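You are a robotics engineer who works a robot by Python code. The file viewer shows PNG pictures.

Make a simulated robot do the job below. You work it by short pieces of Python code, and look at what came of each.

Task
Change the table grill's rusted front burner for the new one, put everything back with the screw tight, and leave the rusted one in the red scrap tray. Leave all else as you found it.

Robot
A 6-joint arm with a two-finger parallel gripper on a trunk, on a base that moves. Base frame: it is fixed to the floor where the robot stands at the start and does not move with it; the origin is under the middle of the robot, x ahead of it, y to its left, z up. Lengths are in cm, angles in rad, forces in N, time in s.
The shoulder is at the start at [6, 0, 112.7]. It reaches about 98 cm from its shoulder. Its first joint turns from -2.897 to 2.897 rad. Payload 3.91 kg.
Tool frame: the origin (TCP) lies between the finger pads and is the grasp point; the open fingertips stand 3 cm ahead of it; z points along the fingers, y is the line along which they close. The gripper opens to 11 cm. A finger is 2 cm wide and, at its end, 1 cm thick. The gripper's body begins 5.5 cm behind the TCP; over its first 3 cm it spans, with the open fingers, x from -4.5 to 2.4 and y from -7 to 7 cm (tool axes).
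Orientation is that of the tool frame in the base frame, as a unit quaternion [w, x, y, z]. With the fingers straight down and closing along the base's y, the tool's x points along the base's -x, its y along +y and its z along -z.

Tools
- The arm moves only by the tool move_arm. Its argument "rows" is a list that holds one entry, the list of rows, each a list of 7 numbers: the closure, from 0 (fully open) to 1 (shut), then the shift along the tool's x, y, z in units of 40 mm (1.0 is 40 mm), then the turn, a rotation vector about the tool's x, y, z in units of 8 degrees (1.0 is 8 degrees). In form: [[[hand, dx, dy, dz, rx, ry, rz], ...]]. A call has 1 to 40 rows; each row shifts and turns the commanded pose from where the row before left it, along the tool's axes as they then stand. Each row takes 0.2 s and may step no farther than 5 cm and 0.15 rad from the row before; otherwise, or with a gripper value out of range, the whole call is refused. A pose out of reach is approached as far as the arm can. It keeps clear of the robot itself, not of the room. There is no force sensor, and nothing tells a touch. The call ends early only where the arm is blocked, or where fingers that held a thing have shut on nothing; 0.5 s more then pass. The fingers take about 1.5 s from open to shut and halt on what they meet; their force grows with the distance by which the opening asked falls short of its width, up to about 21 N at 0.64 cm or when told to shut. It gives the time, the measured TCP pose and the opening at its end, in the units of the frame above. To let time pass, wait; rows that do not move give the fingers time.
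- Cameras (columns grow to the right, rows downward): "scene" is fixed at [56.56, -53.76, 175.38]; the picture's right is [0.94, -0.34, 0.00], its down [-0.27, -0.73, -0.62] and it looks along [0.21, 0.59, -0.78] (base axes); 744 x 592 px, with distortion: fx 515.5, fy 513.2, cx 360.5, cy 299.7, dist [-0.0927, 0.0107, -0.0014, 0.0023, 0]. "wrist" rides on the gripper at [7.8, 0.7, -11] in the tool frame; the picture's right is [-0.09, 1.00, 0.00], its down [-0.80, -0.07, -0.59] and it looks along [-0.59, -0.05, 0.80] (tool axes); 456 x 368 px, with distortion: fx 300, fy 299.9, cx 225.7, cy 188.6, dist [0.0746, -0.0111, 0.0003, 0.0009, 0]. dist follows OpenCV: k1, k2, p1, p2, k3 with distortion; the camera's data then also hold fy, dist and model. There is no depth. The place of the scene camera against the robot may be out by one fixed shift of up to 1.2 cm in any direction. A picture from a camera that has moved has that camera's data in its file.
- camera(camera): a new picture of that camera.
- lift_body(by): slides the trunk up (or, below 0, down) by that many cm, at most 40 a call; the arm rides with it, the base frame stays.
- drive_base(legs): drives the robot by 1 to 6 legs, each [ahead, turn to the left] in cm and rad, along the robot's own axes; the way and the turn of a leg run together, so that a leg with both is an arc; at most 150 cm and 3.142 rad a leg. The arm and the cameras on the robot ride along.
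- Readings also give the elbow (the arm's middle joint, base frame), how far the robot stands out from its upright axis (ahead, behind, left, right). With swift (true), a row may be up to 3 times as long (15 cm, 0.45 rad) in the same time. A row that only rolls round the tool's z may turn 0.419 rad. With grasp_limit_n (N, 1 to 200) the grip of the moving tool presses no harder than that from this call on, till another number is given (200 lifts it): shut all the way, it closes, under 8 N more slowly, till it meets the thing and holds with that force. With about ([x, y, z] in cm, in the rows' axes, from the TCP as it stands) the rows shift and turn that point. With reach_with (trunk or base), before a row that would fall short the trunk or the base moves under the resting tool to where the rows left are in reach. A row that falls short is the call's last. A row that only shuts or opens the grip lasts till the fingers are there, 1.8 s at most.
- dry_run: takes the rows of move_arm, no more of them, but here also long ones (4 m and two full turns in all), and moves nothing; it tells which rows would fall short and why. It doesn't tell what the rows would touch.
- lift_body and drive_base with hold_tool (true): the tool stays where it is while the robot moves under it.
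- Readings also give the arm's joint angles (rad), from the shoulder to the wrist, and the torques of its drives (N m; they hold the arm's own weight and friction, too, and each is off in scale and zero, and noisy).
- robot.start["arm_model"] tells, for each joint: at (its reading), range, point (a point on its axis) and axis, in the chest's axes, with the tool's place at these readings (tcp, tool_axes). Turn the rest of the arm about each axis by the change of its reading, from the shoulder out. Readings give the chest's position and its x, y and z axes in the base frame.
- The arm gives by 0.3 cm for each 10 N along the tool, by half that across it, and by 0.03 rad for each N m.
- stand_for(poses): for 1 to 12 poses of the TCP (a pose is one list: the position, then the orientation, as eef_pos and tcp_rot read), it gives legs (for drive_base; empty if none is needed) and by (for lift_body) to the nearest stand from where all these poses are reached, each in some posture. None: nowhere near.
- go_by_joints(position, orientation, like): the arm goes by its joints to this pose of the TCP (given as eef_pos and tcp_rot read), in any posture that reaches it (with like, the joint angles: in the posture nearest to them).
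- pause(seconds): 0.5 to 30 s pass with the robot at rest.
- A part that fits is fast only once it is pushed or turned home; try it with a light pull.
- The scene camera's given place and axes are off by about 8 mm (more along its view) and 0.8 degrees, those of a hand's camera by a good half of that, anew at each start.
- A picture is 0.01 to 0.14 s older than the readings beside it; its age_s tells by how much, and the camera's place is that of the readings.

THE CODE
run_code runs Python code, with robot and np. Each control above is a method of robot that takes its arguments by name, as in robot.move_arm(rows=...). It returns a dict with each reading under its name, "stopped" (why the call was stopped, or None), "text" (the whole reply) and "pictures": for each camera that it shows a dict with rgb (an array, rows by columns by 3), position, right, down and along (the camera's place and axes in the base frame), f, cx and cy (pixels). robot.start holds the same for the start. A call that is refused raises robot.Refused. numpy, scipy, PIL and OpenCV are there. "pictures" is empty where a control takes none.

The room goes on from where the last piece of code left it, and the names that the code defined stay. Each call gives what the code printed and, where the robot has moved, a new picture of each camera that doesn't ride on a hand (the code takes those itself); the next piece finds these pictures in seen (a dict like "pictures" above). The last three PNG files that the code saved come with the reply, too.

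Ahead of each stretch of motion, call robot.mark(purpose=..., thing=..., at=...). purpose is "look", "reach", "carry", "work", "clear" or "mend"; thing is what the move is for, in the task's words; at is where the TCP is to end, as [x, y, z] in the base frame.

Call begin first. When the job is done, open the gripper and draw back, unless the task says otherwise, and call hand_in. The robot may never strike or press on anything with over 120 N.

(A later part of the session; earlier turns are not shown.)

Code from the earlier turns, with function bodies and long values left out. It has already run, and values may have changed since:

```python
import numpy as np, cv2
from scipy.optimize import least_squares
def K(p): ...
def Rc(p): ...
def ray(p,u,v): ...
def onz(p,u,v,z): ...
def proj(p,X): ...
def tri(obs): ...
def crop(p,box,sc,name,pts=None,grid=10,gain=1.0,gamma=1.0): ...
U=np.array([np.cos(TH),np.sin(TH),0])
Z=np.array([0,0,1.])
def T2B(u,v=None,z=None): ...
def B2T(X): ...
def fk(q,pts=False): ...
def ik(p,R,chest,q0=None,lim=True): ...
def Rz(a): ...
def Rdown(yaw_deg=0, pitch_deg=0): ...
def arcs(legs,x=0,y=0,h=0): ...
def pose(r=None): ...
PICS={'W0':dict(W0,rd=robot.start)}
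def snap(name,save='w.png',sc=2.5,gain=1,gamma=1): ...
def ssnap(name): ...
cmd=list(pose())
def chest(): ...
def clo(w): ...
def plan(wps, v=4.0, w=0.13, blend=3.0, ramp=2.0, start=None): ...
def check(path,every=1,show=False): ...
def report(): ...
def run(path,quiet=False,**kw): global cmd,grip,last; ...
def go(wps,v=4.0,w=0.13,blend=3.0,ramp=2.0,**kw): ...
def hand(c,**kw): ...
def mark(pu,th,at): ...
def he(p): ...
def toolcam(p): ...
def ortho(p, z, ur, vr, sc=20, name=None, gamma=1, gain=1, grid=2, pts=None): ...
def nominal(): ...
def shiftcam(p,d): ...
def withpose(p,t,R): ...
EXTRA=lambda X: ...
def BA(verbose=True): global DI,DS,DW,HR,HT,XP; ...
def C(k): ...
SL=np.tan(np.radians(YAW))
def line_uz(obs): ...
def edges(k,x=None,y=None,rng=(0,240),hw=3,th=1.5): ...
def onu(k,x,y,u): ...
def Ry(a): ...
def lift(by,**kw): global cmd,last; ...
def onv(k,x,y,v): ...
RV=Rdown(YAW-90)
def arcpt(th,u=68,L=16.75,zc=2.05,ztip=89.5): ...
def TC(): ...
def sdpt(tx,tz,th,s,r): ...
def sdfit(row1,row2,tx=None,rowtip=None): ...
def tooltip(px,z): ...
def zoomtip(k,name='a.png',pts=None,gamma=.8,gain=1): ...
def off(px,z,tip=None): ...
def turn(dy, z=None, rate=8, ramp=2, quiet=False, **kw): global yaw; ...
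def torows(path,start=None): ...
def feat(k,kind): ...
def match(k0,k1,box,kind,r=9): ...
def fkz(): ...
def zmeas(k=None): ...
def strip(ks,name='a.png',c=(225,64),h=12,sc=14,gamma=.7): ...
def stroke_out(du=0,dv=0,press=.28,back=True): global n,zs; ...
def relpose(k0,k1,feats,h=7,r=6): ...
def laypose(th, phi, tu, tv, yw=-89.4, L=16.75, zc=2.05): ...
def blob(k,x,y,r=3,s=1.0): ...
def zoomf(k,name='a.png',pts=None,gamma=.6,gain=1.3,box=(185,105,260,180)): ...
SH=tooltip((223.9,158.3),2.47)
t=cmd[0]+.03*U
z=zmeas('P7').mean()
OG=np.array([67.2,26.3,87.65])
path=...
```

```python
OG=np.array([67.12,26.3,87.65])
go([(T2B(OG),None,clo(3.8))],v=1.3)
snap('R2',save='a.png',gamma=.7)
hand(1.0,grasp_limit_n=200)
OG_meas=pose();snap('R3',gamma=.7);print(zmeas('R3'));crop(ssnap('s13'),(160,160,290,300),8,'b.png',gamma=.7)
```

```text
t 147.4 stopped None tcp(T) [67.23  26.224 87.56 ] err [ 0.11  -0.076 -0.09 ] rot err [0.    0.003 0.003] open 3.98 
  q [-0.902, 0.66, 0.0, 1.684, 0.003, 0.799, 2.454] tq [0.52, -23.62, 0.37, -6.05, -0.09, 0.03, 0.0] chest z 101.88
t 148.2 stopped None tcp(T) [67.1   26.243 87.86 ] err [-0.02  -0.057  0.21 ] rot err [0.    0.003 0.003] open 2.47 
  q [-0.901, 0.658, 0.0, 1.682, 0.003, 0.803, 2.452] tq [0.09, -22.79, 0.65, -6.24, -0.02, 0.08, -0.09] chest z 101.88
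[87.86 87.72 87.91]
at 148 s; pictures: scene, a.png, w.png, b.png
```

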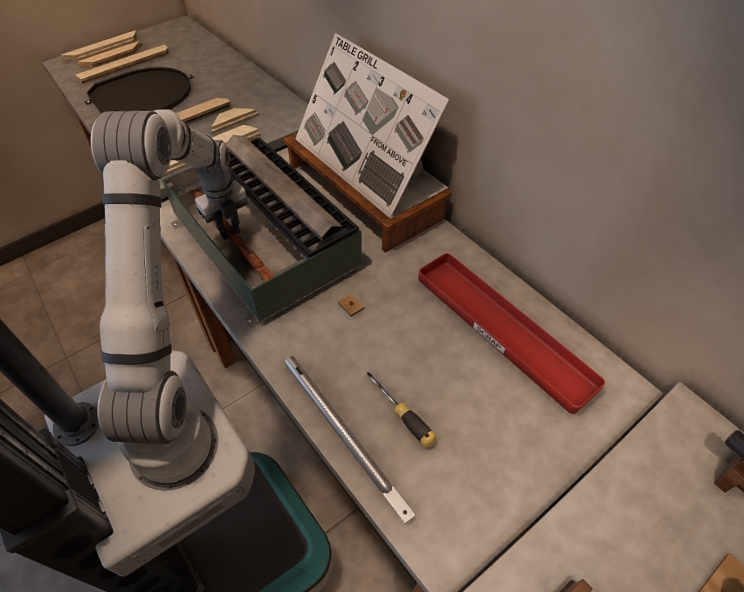

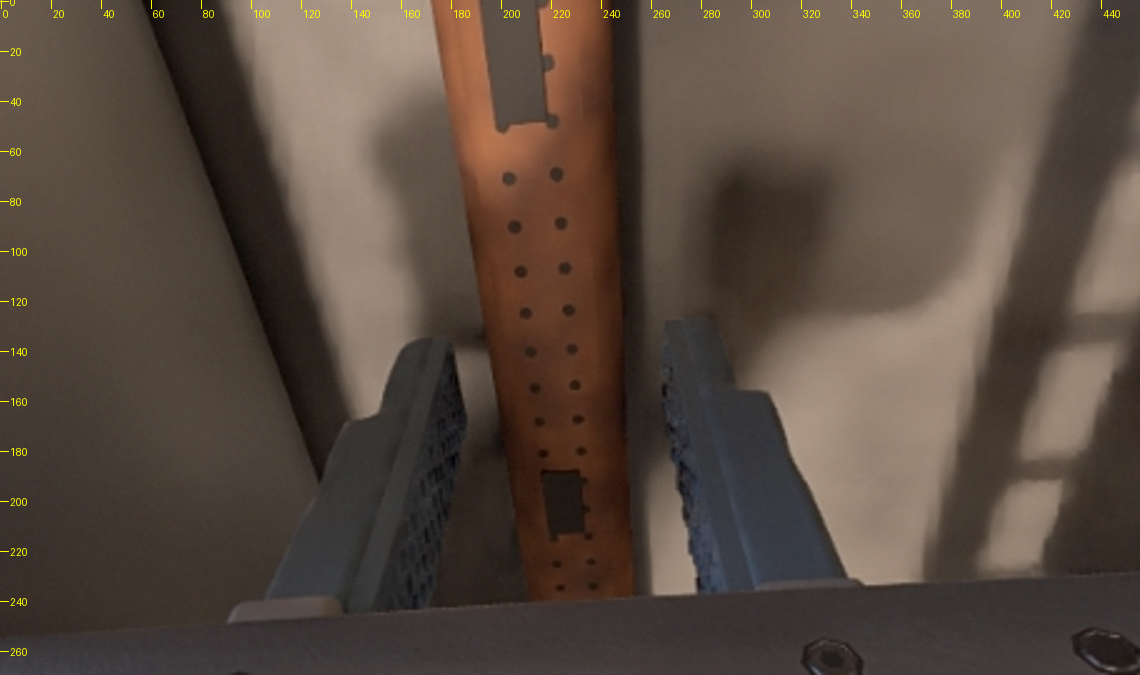

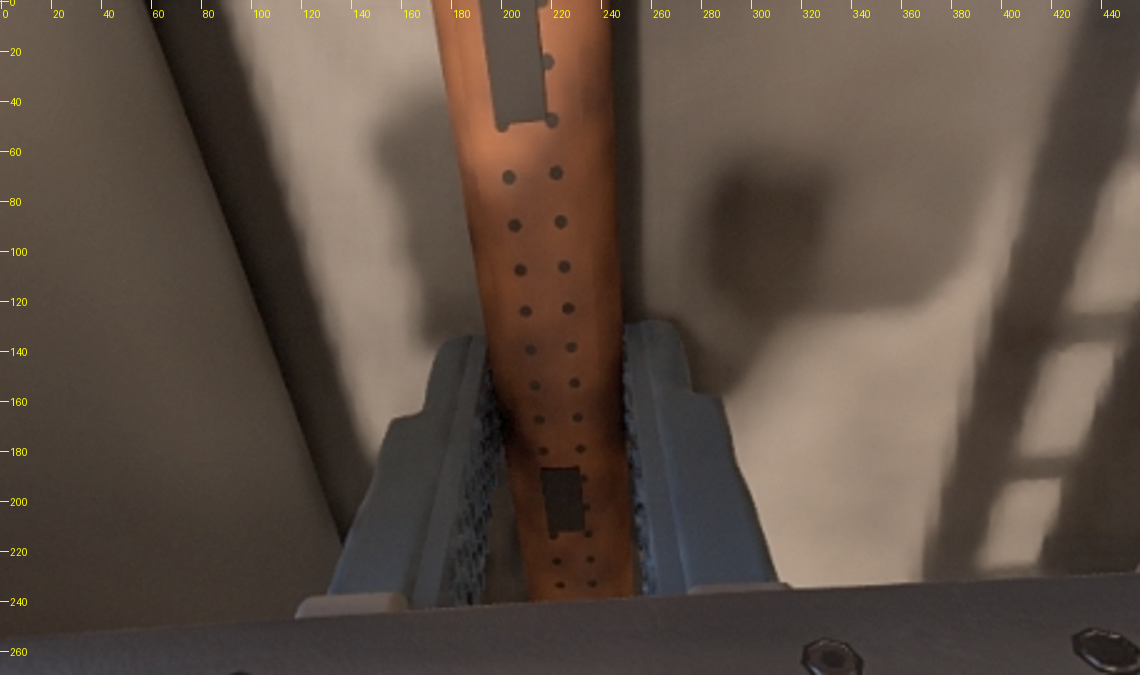

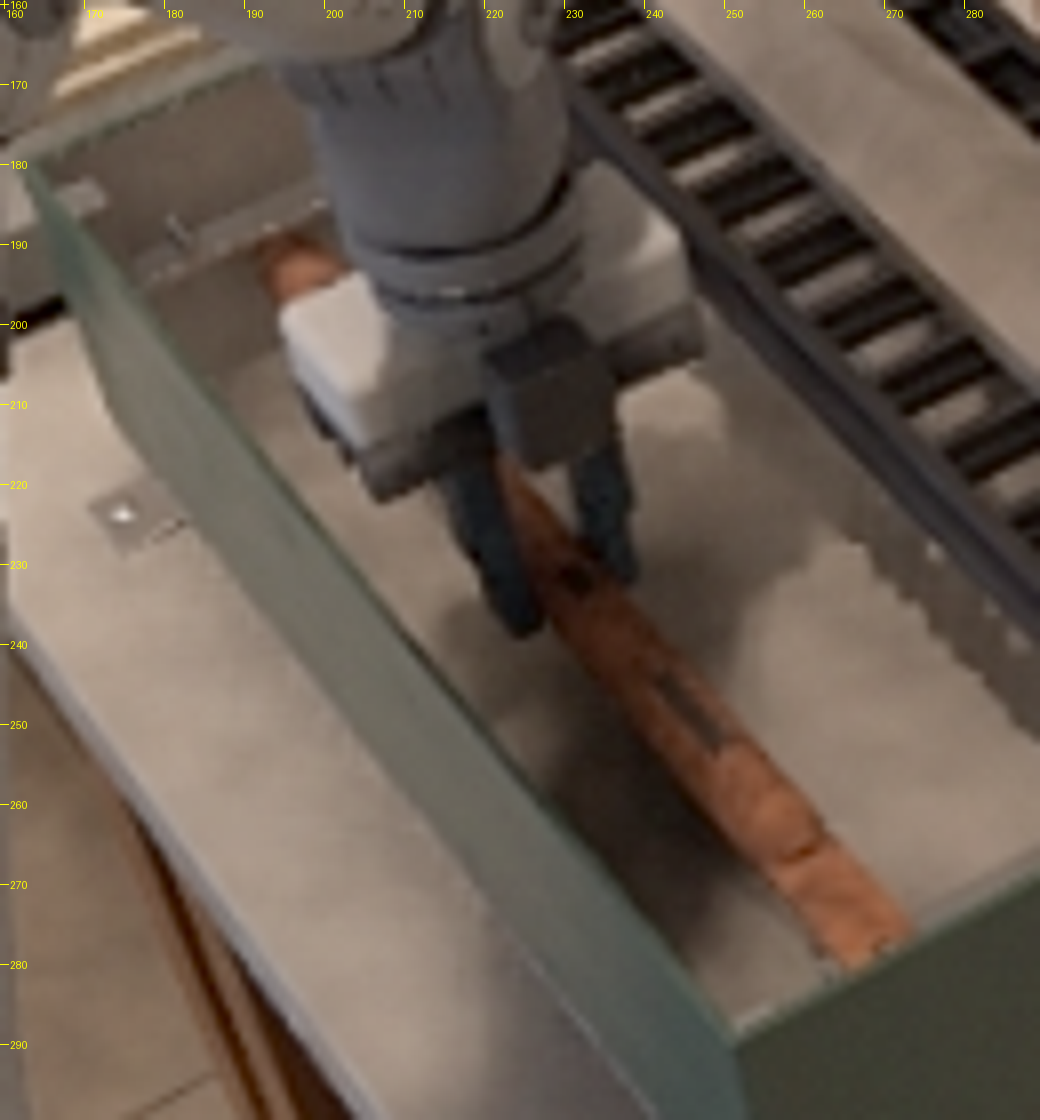

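```python
VB=T2B(-SL,1,0);VB/=np.linalg.norm(VB)
mark('work','rusted front burner',T2B(OG)-2.6*VB)
go([(T2B(OG)-2.55*VB+Z*.08,)],v=.5)
snap('R4',gamma=.7);print(zmeas('R4'));crop(ssnap('s14'),(170,170,230,220),16,'b.png',gamma=.6,gain=1.2,grid=5)
```

```text
t 150.3 stopped None tcp(T) [67.128 23.679 87.79 ] err [-0.018 -0.071  0.06 ] rot err [0.    0.003 0.003] open 2.46 
  q [-0.873, 0.62, 0.0, 1.759, 0.003, 0.764, 2.426] tq [0.02, -23.22, 0.45, -6.9, -0.09, 0.15, -0.03] chest z 101.88
[87.79 87.6  87.6 ]
at 150 s; pictures: scene, w.png, b.png
```

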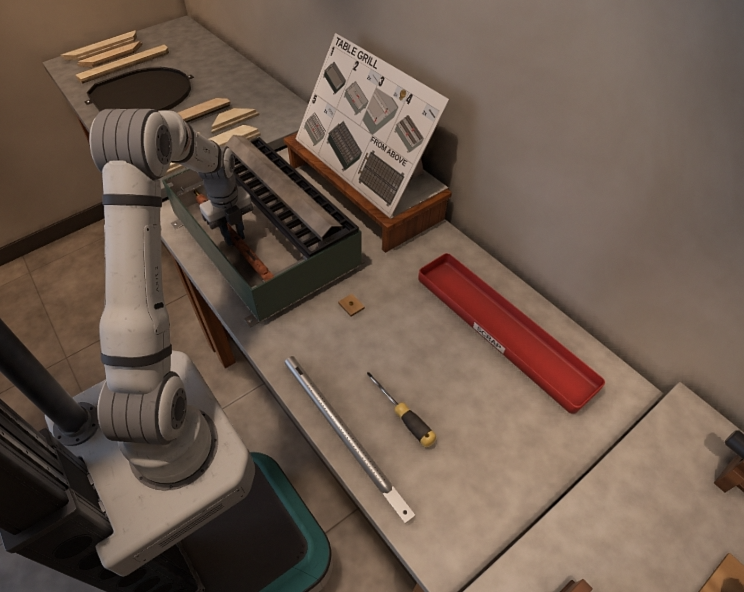

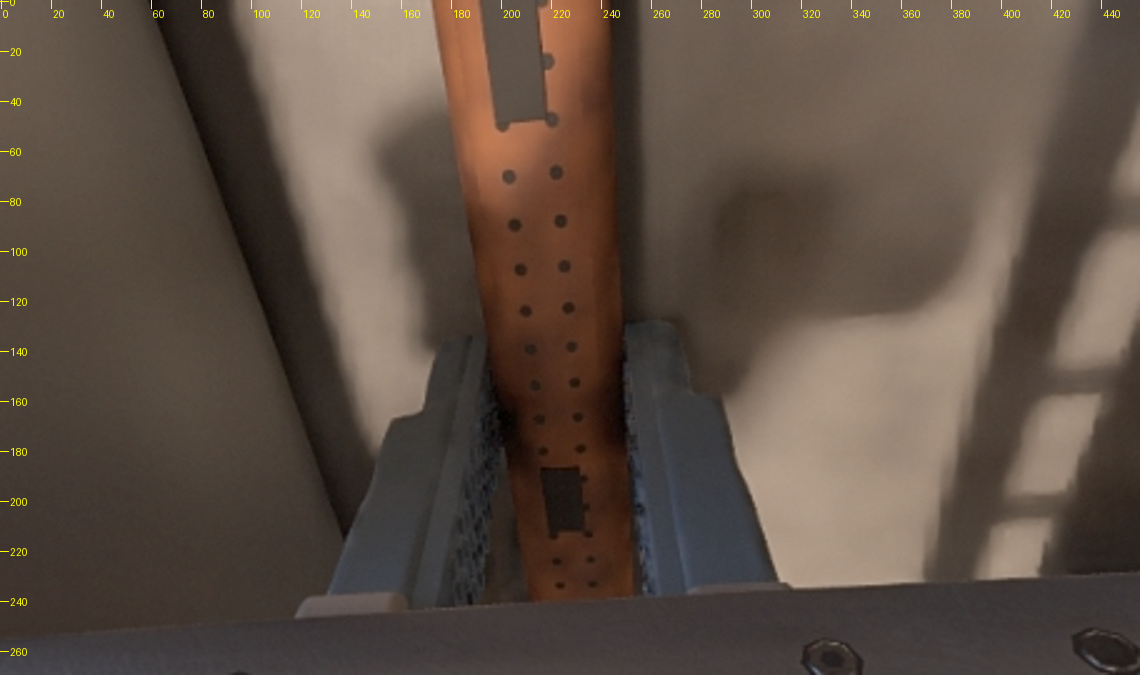

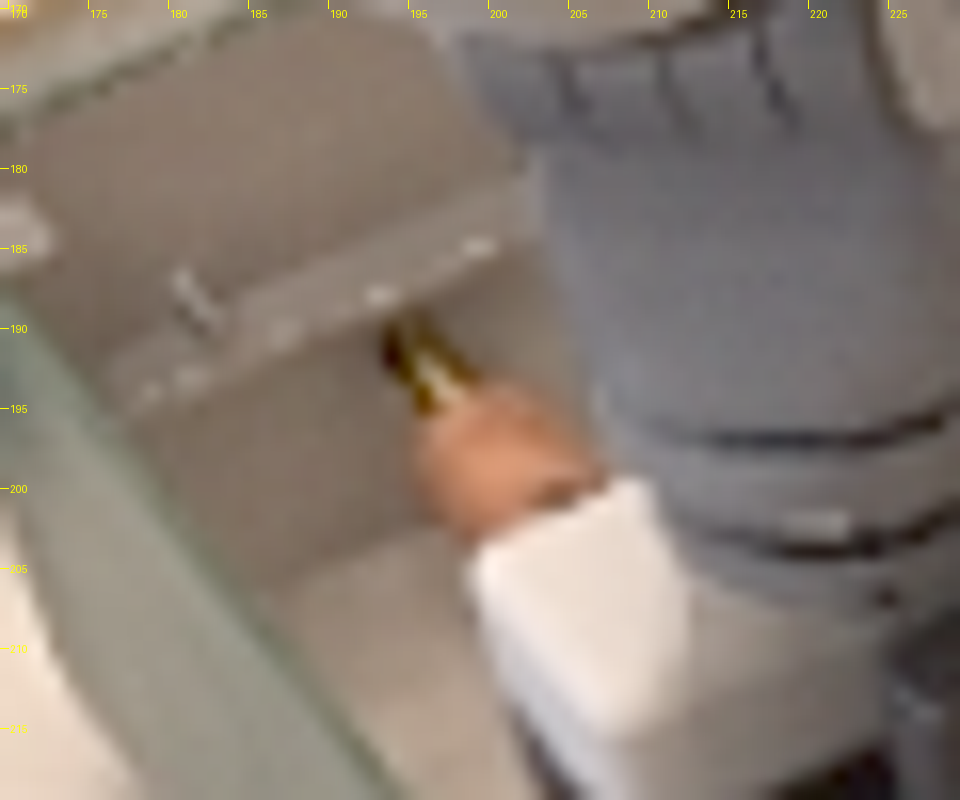

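```python
def holes(k,rows=(55,238),cols=(190,250),th=.06):
    g=np.log(PICS[k]['rgb'].astype(np.float32).mean(2)+5)
    d=cv2.GaussianBlur(g,(0,0),2.6)-cv2.GaussianBlur(g,(0,0),1.3);mx=cv2.dilate(d,np.ones((7,7)))
    out=[]
    for j,i in zip(*np.nonzero((d==mx)&(d>th))):
        if rows[0]<j<rows[1] and cols[0]<i<cols[1]:
            dxx=d[j,i-1]-2*d[j,i]+d[j,i+1];dyy=d[j-1,i]-2*d[j,i]+d[j+1,i]
            if min(dxx/dyy,dyy/dxx)>.45: out.append(blob(k,i,j,1,1.3))
    return np.array(out)
PITCH=.703
def tubemodel(x,idx):
    # x: position of top-line point of hole 0 (tool frame), yaw, pitch ; idx (n, side)
    d=np.array([1,x[3],x[4]]);d/=np.linalg.norm(d)
    return np.array([x[:3]+d*PITCH*i+np.array([-x[3],1,0])*.347*s for i,s in idx])
def tubefit(k,x0,H=None,nr=range(-6,10),gate=3.5):
    H=holes(k) if H is None else H;idx=[(i,s) for i in nr for s in(-1,1)];x=np.array(x0,float);c=TC()
    for g in (gate*1.6,gate,1.2):
        P=proj(c,tubemodel(x,idx));D=np.linalg.norm(P[:,None]-H[None],axis=2);m=D.min(1)<g
        ii=[a for a,b in zip(idx,m) if b];hh=H[D.argmin(1)[m]]
        s=least_squares(lambda x:(proj(c,tubemodel(x,ii))-hh).ravel(),x,loss='soft_l1',f_scale=.2);x=s.x
    print(k,'fit',x[:3].round(3),'yaw,pitch',x[3:].round(4),'n',len(ii),'rms',s.fun.std().round(2));return x
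x0=np.r_[tooltip((222.8,167),1.05),0,0]
XO=tubefit('R3',x0);tubefit('R2',x0);tubefit('R4',x0)
TR=np.array([102.7,-33.2,84.1])
mark('carry','rusted front burner',T2B(TR))
go([(cmd[0]-.08*VB+Z*.7,)],v=.25)
snap('R5',save=None);tubefit('R5',x0);crop(ssnap('s15'),(170,170,230,220),16,'b.png',gamma=.6,gain=1.2,grid=5)
```

```text
R3 fit [ 0.283 -0.007  0.885] yaw,pitch [0.001 0.001] n 22 rms 0.14
R2 fit [ 0.288 -0.001  0.804] yaw,pitch [0.001 0.001] n 22 rms 0.16
R4 fit [ 0.292 -0.004  0.877] yaw,pitch [0.001 0.003] n 22 rms 0.15
t 151.5 stopped None tcp(T) [67.091 23.628 88.34 ] err [-0.056 -0.043 -0.09 ] rot err [0.    0.003 0.003] open 2.46 
  q [-0.873, 0.607, 0.0, 1.758, 0.003, 0.778, 2.424] tq [0.12, -23.92, 0.48, -6.89, -0.08, 0.12, 0.02] chest z 101.88
R5 fit [ 0.294 -0.003  0.873] yaw,pitch [0.001 0.003] n 22 rms 0.16
at 152 s; pictures: scene, b.png
```

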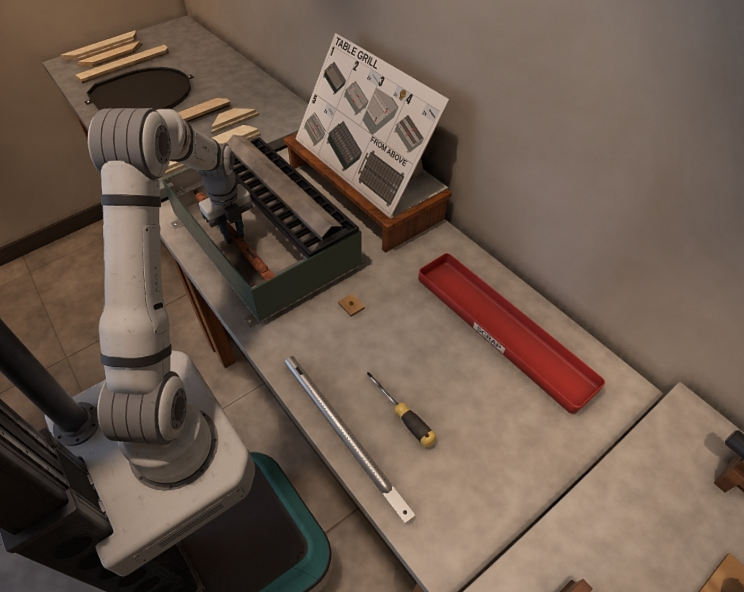

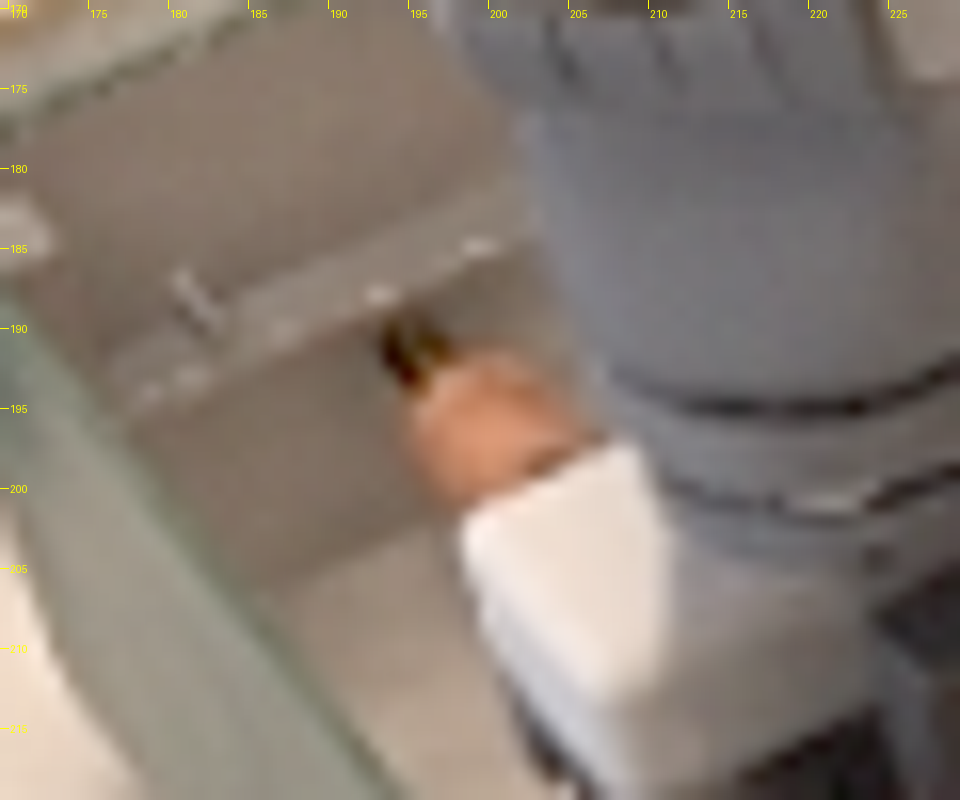

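```python
c0=B2T(cmd[0]);RT=Rdown(-88.5)
path=plan([(T2B(c0[0],c0[1],89.3),None,None,.7),(T2B(c0[0],24.5,91.5),None,None,1.0),(T2B(c0[0],24.5,102),None,None,2.2),(T2B(76,-16,102),),(T2B(TR[0],TR[1],96),RT),(T2B(TR[0],TR[1],89.5),None,None,2)],v=3.6,blend=3);check(path)
run(path)
snap('R6',gamma=.8);tubefit('R6',x0);ssnap('s16');crop(PICS['s16'],(170,170,230,220),16,'b.png',gamma=.6,gain=1.2,grid=5)
ortho(C('S'),83.9,(95,112),(-60,-8),22,'a.png',gamma=.8,grid=2)
```

```text
rows 35 maxerr 0.0 
 min [-0.883  0.181  0.     0.845  0.     0.781  1.333] 
 max [0.208 1.034 0.    1.998 0.    1.312 2.439] 
 step [0.081 0.106 0.    0.182 0.    0.076 0.081]
t 159.0 stopped None tcp(T) [102.559 -33.295  89.39 ] err [-0.141 -0.095 -0.11 ] rot err [ 0.004 -0.002  0.003] open 2.46 
  q [0.211, 1.03, 0.0, 0.899, 0.003, 1.213, 1.326] tq [0.34, -32.16, 0.21, -8.94, -0.04, 0.17, 0.0] chest z 101.88
R6 fit [ 0.288 -0.007  0.89 ] yaw,pitch [0.001 0.004] n 21 rms 0.09
at 159 s; pictures: scene, w.png, b.png, a.png
```

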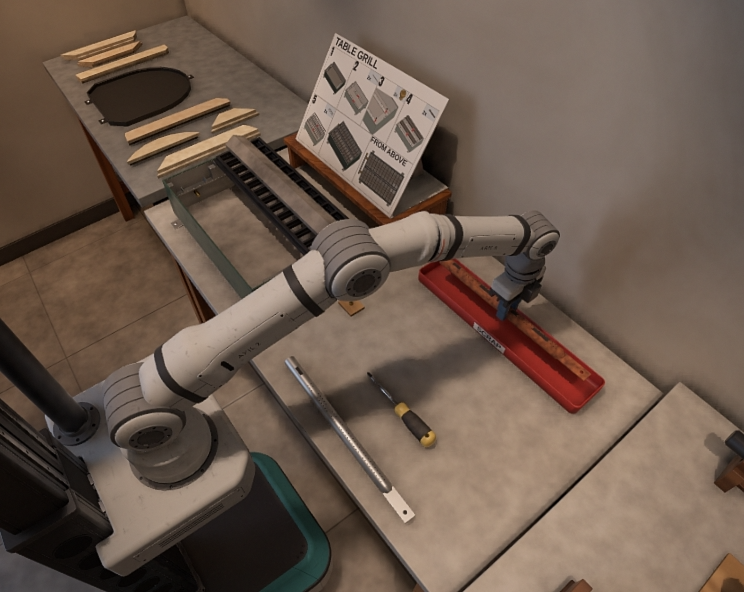

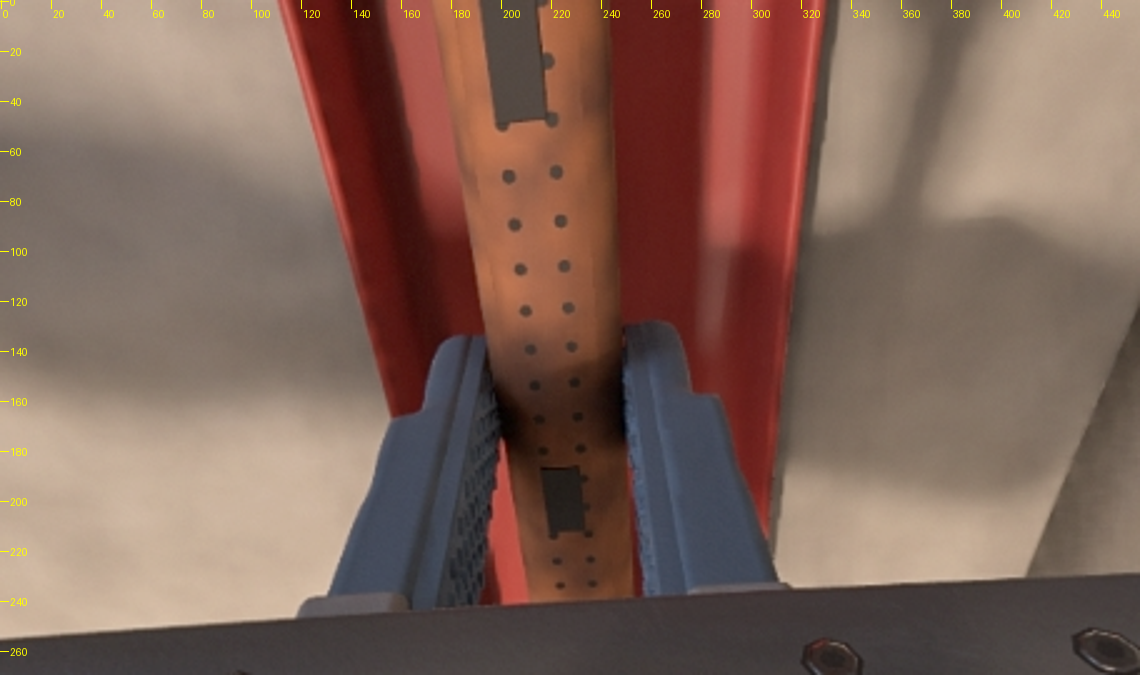

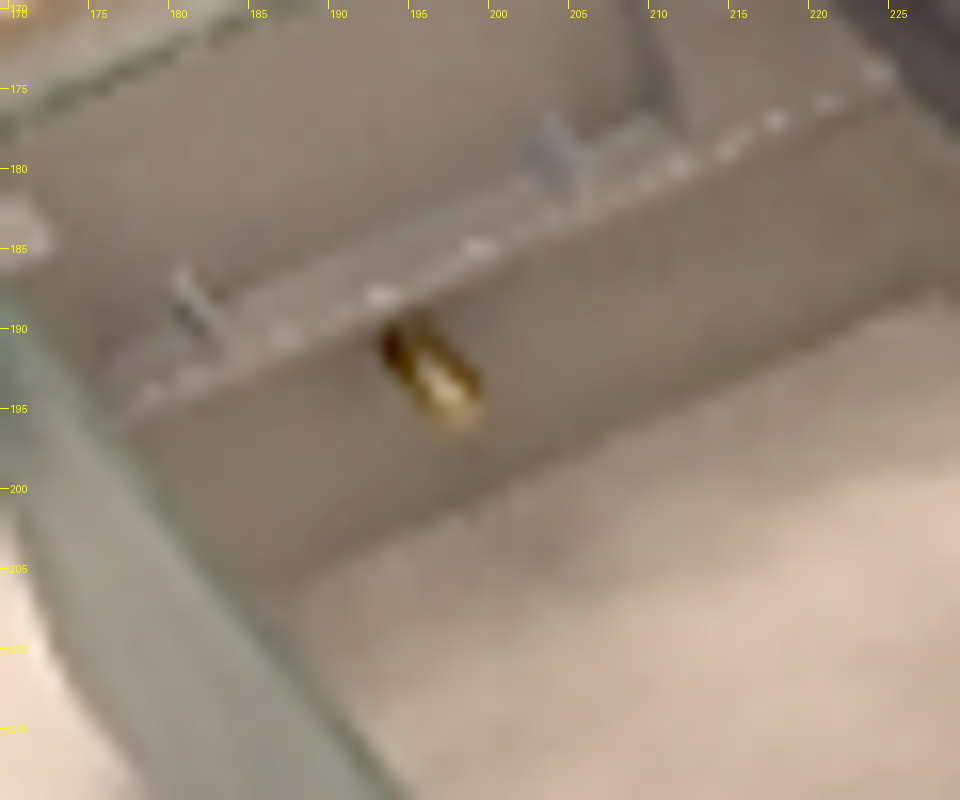

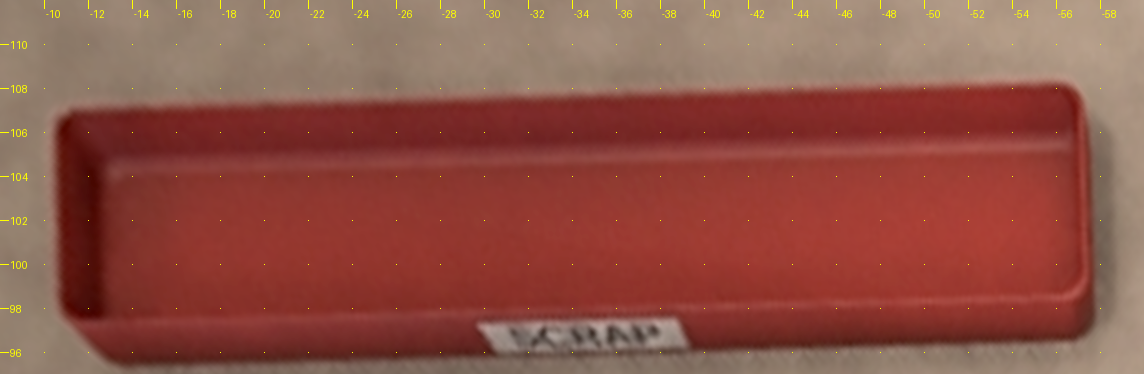

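```python
go([(T2B(102.8,TR[1],85),None,None,1.4),(T2B(102.8,TR[1],83.8),None,None,.5)],blend=.5)
snap('R7',gamma=.8);tubefit('R7',x0);print(zmeas('R7'))
```

```text
t 160.9 stopped None tcp(T) [102.816 -33.343  83.93 ] err [ 0.016 -0.143  0.13 ] rot err [ 0.004 -0.002  0.003] open 2.46 
  q [0.209, 1.103, 0.0, 0.906, 0.003, 1.133, 1.326] tq [0.44, -28.25, 0.62, -7.06, -0.02, -0.02, -0.07] chest z 101.89
R7 fit [ 0.284 -0.007  0.892] yaw,pitch [0.001 0.004] n 22 rms 0.17
[83.93 83.8  83.82]
at 161 s; pictures: scene, w.png
```

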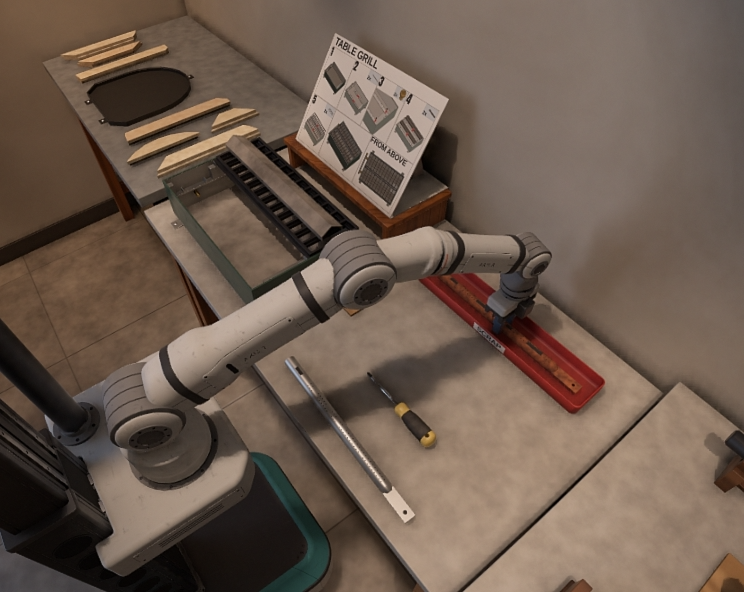

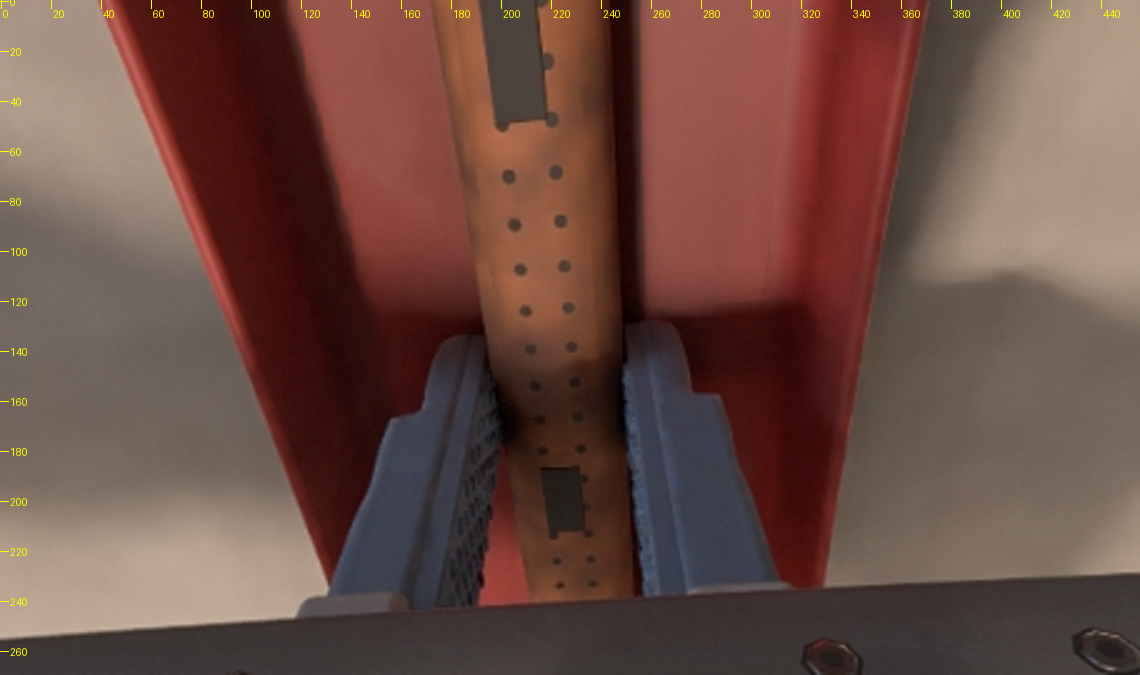

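```python
mark('clear','rusted front burner',cmd[0]+Z*7)
hand(clo(4.0),quiet=True);snap('R8',save=None);tubefit('R8',x0)
NG=np.array([59.95,-31.8,83.5]);RN=Rdown(-91)
mark('reach','new burner',T2B(NG))
path=plan([(cmd[0]+Z*8,None,None,2.2),(T2B(60.5,NG[1],96),RN,clo(4.4))],v=4,blend=3);check(path)
run(path)
snap('N1',gamma=.9)
ortho(C('N1'),82.57,(56,64),(-54,-24),42,'a.png',gamma=1,grid=1)
```

```text
R8 fit [ 0.28  -0.013  0.748] yaw,pitch [0.001 0.004] n 22 rms 0.18
rows 17 maxerr 0.0 
 min [0.207 0.017 0.    0.886 0.    0.72  1.137] 
 max [0.447 1.094 0.    2.405 0.    1.228 1.333] 
 step [0.036 0.105 0.    0.188 0.    0.084 0.032]
t 165.6 stopped None tcp(T) [ 60.49  -31.933  96.13 ] err [-0.01  -0.133  0.13 ] rot err [ 0.004 -0.002 -0.001] open 4.27 
  q [0.452, 0.016, 0.0, 2.403, 0.005, 0.721, 1.129] tq [-0.41, -8.8, 0.48, -5.85, -0.13, 0.22, 0.09] chest z 101.88
at 166 s; pictures: scene, w.png, a.png
```

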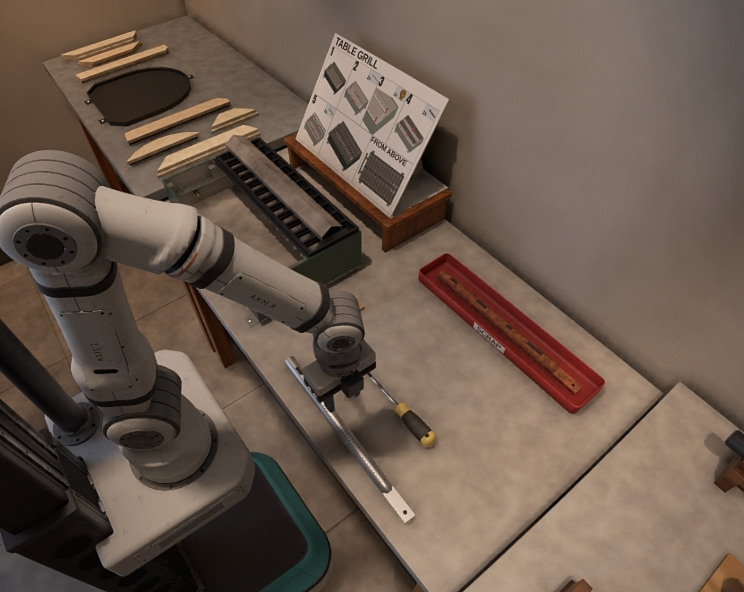

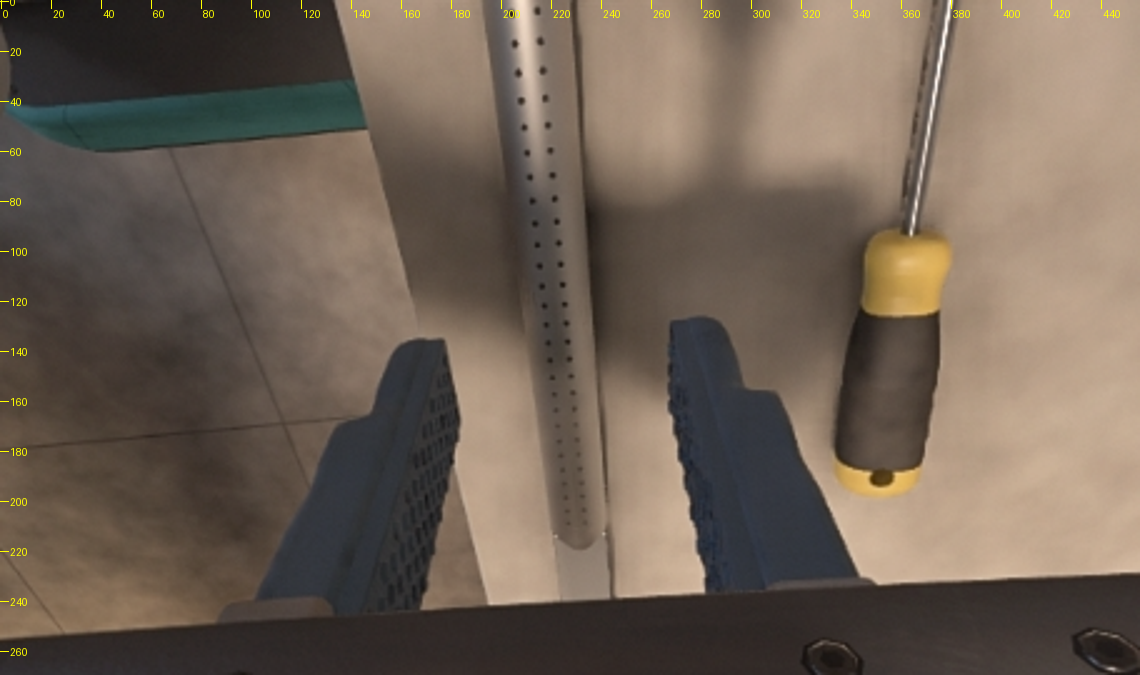

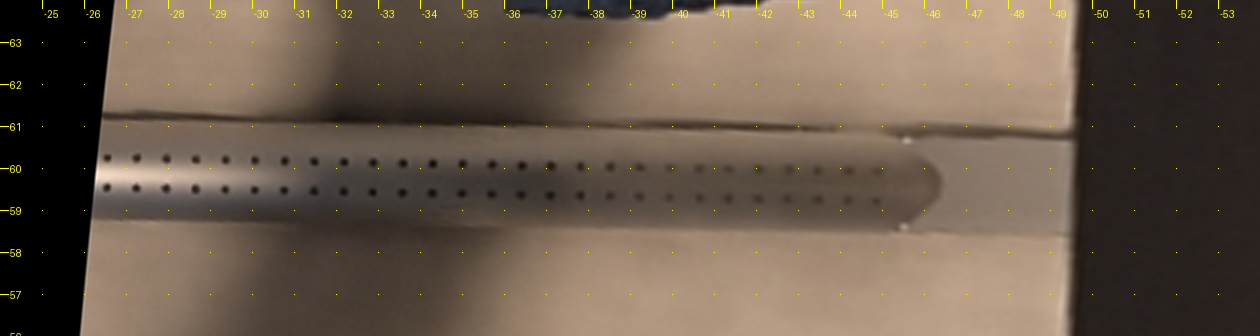

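```python
NG=np.array([59.85,-31.67,83.42]);RN=Rdown(-90.9)
go([(T2B(NG+[0,0,6]),RN,None,2.5),(T2B(NG),None,clo(3.9),1.4)])
snap('N2',save='a.png',gamma=.9);print(zmeas('N2'));x=tubefit('N2',XO)
p,R=pose();print(B2T(p+R@x[:3]))
```

```text
t 167.7 stopped None tcp(T) [ 59.693 -31.768  83.28 ] err [-0.157 -0.098 -0.14 ] rot err [ 0.004  0.001 -0.005] open 3.95 
  q [0.459, 0.344, 0.0, 2.513, 0.012, 0.286, 1.115] tq [-0.02, -14.07, 0.3, -2.37, -0.06, 0.04, 0.01] chest z 101.88
[83.28 83.33 83.45]
N2 fit [0.299 0.17  0.83 ] yaw,pitch [-0.001  0.006] n 26 rms 0.06
[ 59.869 -31.469  82.451]
at 168 s; pictures: scene, a.png
```

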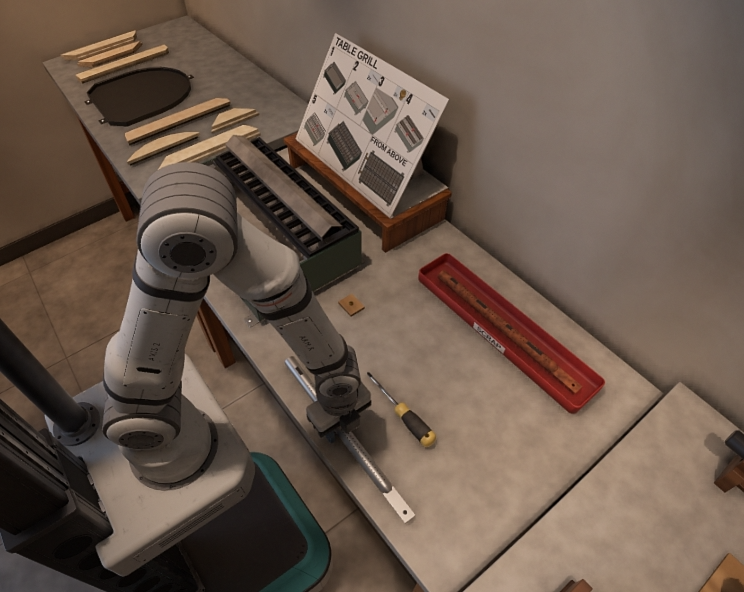

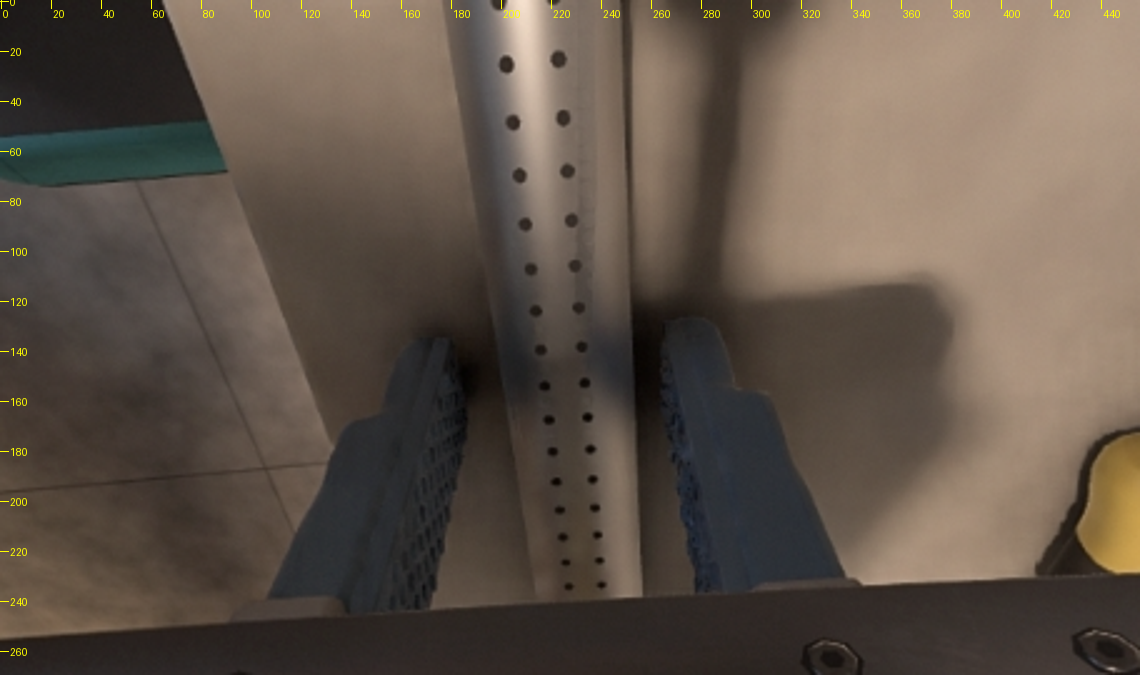

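```python
run([(cmd[0]+U*.06,cmd[1],clo(3.5)),(cmd[0]+U*.12,cmd[1],clo(3.1))])
snap('N3',save=None);x=tubefit('N3',XO)
if abs(x[1])<.09:
    hand(1.0);snap('N4',gamma=.9);XN=tubefit('N4',XO)
```

```text
t 168.7 stopped None tcp(T) [ 59.866 -31.718  83.4  ] err [-0.104 -0.048 -0.02 ] rot err [ 0.003  0.002 -0.002] open 3.04 
  q [0.452, 0.346, 0.0, 2.51, 0.01, 0.29, 1.122] tq [-0.06, -12.86, 0.27, -2.94, -0.13, 0.16, 0.01] chest z 101.88
N3 fit [ 0.214 -0.04   0.787] yaw,pitch [-0.001  0.004] n 26 rms 0.06
t 169.3 stopped None tcp(T) [ 59.872 -31.699  83.39 ] err [-0.098 -0.029 -0.03 ] rot err [ 0.003  0.002 -0.002] open 2.44 
  q [0.452, 0.344, 0.0, 2.51, 0.009, 0.291, 1.124] tq [0.07, -13.96, 0.46, -3.22, 0.03, 0.09, -0.07] chest z 101.88
N4 fit [0.198 0.001 0.852] yaw,pitch [-0.001  0.005] n 26 rms 0.06
at 169 s; pictures: scene, w.png
```

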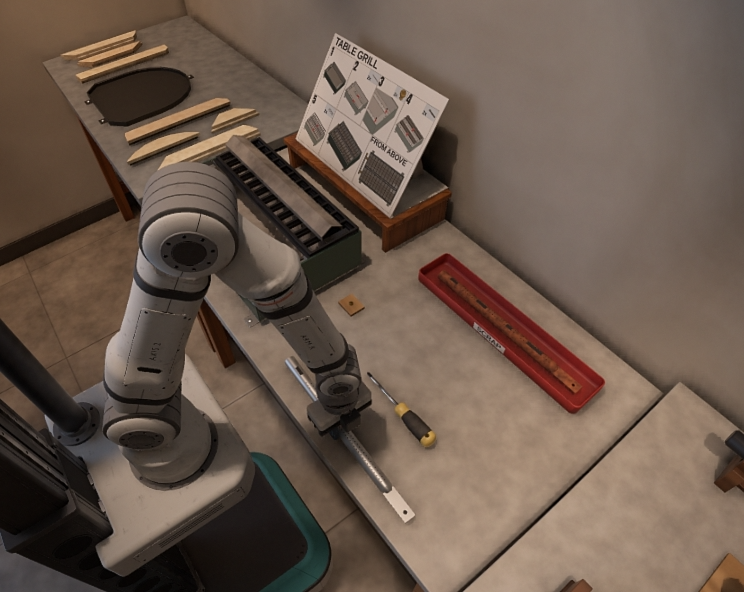

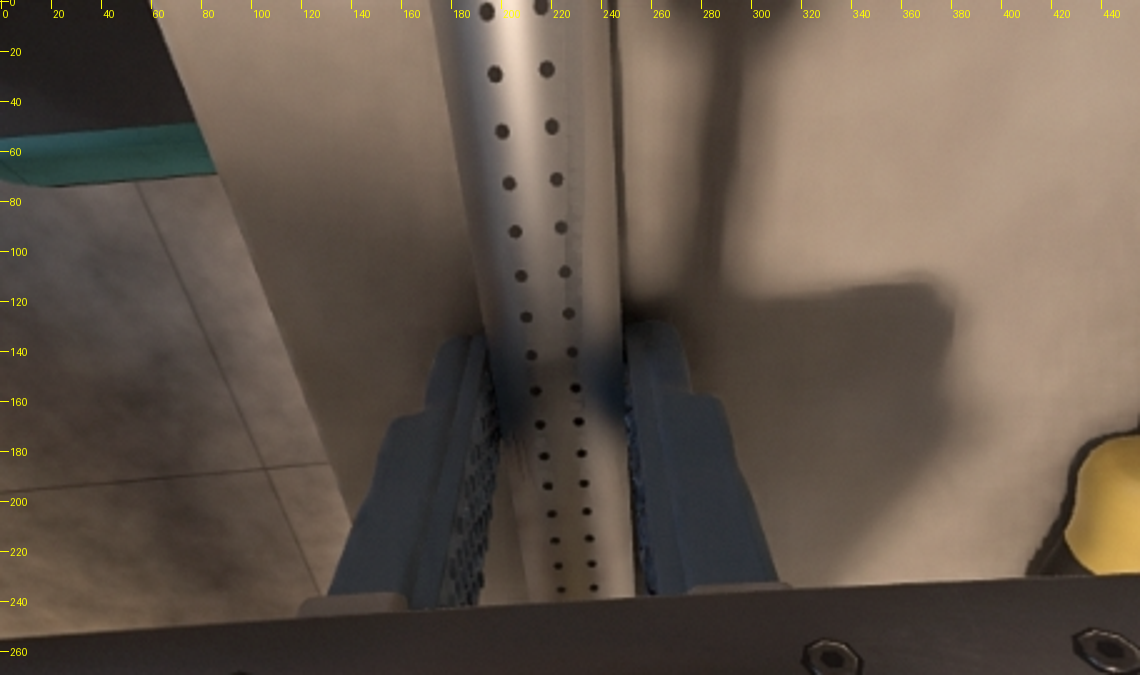

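```python
mark('carry','new burner',T2B(67.12,26.38,87.7))
path=plan([(T2B(60,-31.7,90),None,None,1.8),(T2B(64,-25,100),None,None,3),(T2B(67.15,24.5,99.5),RV),(T2B(67.15,24.5,92),None,None,1.8)],v=3.6,blend=2.5);check(path)
print(np.array([np.r_[B2T(p+R@[19.6,0,3.25]),B2T(p+R@[-21.3,0,2.2])] for p,R,g in path]).round(1)[[6,8,9,10,11,12,-10,-8,-7,-6,-5,-4,-1]])
run(path)
snap('N5',gamma=.8);XN=tubefit('N5',XO);crop(ssnap('s17'),(160,160,290,300),8,'b.png',gamma=.7)
```

```text
rows 28 maxerr 0.0 
 min [-0.883 -0.041  0.     1.667 -0.     0.304  1.132] 
 max [ 0.45   0.564  0.     2.509 -0.     1.008  2.439] 
 step [0.11  0.061 0.    0.095 0.    0.081 0.108]
[[ 62.5  -8.5  92.2  61.8 -49.3  93.3]
 [ 64.2  -4.9  96.4  63.6 -45.8  97.4]
 [ 64.5  -1.6  96.7  63.9 -42.5  97.8]
 [ 64.7   2.   96.7  64.2 -38.9  97.7]
 [ 64.9   5.5  96.6  64.5 -35.4  97.7]
 [ 65.1   9.1  96.6  64.8 -31.8  97.7]
 [ 66.2  30.5  96.4  66.4 -10.4  97.4]
 [ 66.6  37.7  96.3  66.9  -3.2  97.4]
 [ 66.8  41.2  96.3  67.2   0.3  97.3]
 [ 66.9  43.5  95.6  67.3   2.6  96.7]
 [ 66.9  44.1  94.1  67.4   3.2  95.2]
 [ 66.9  44.1  92.3  67.4   3.2  93.4]
 [ 66.9  44.1  88.8  67.4   3.2  89.8]]
t 175.4 stopped None tcp(T) [67.183 24.29  91.92 ] err [ 0.033 -0.21  -0.08 ] rot err [-0.    -0.003 -0.006] open 2.43 
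  q [-0.881, 0.565, 0.0, 1.714, -0.002, 0.862, 2.443] tq [0.33, -22.86, 0.37, -7.54, -0.08, 0.04, -0.03] chest z 101.88
N5 fit [0.207 0.002 0.841] yaw,pitch [-0.001  0.004] n 26 rms 0.08
at 175 s; pictures: scene, w.png, b.png
```

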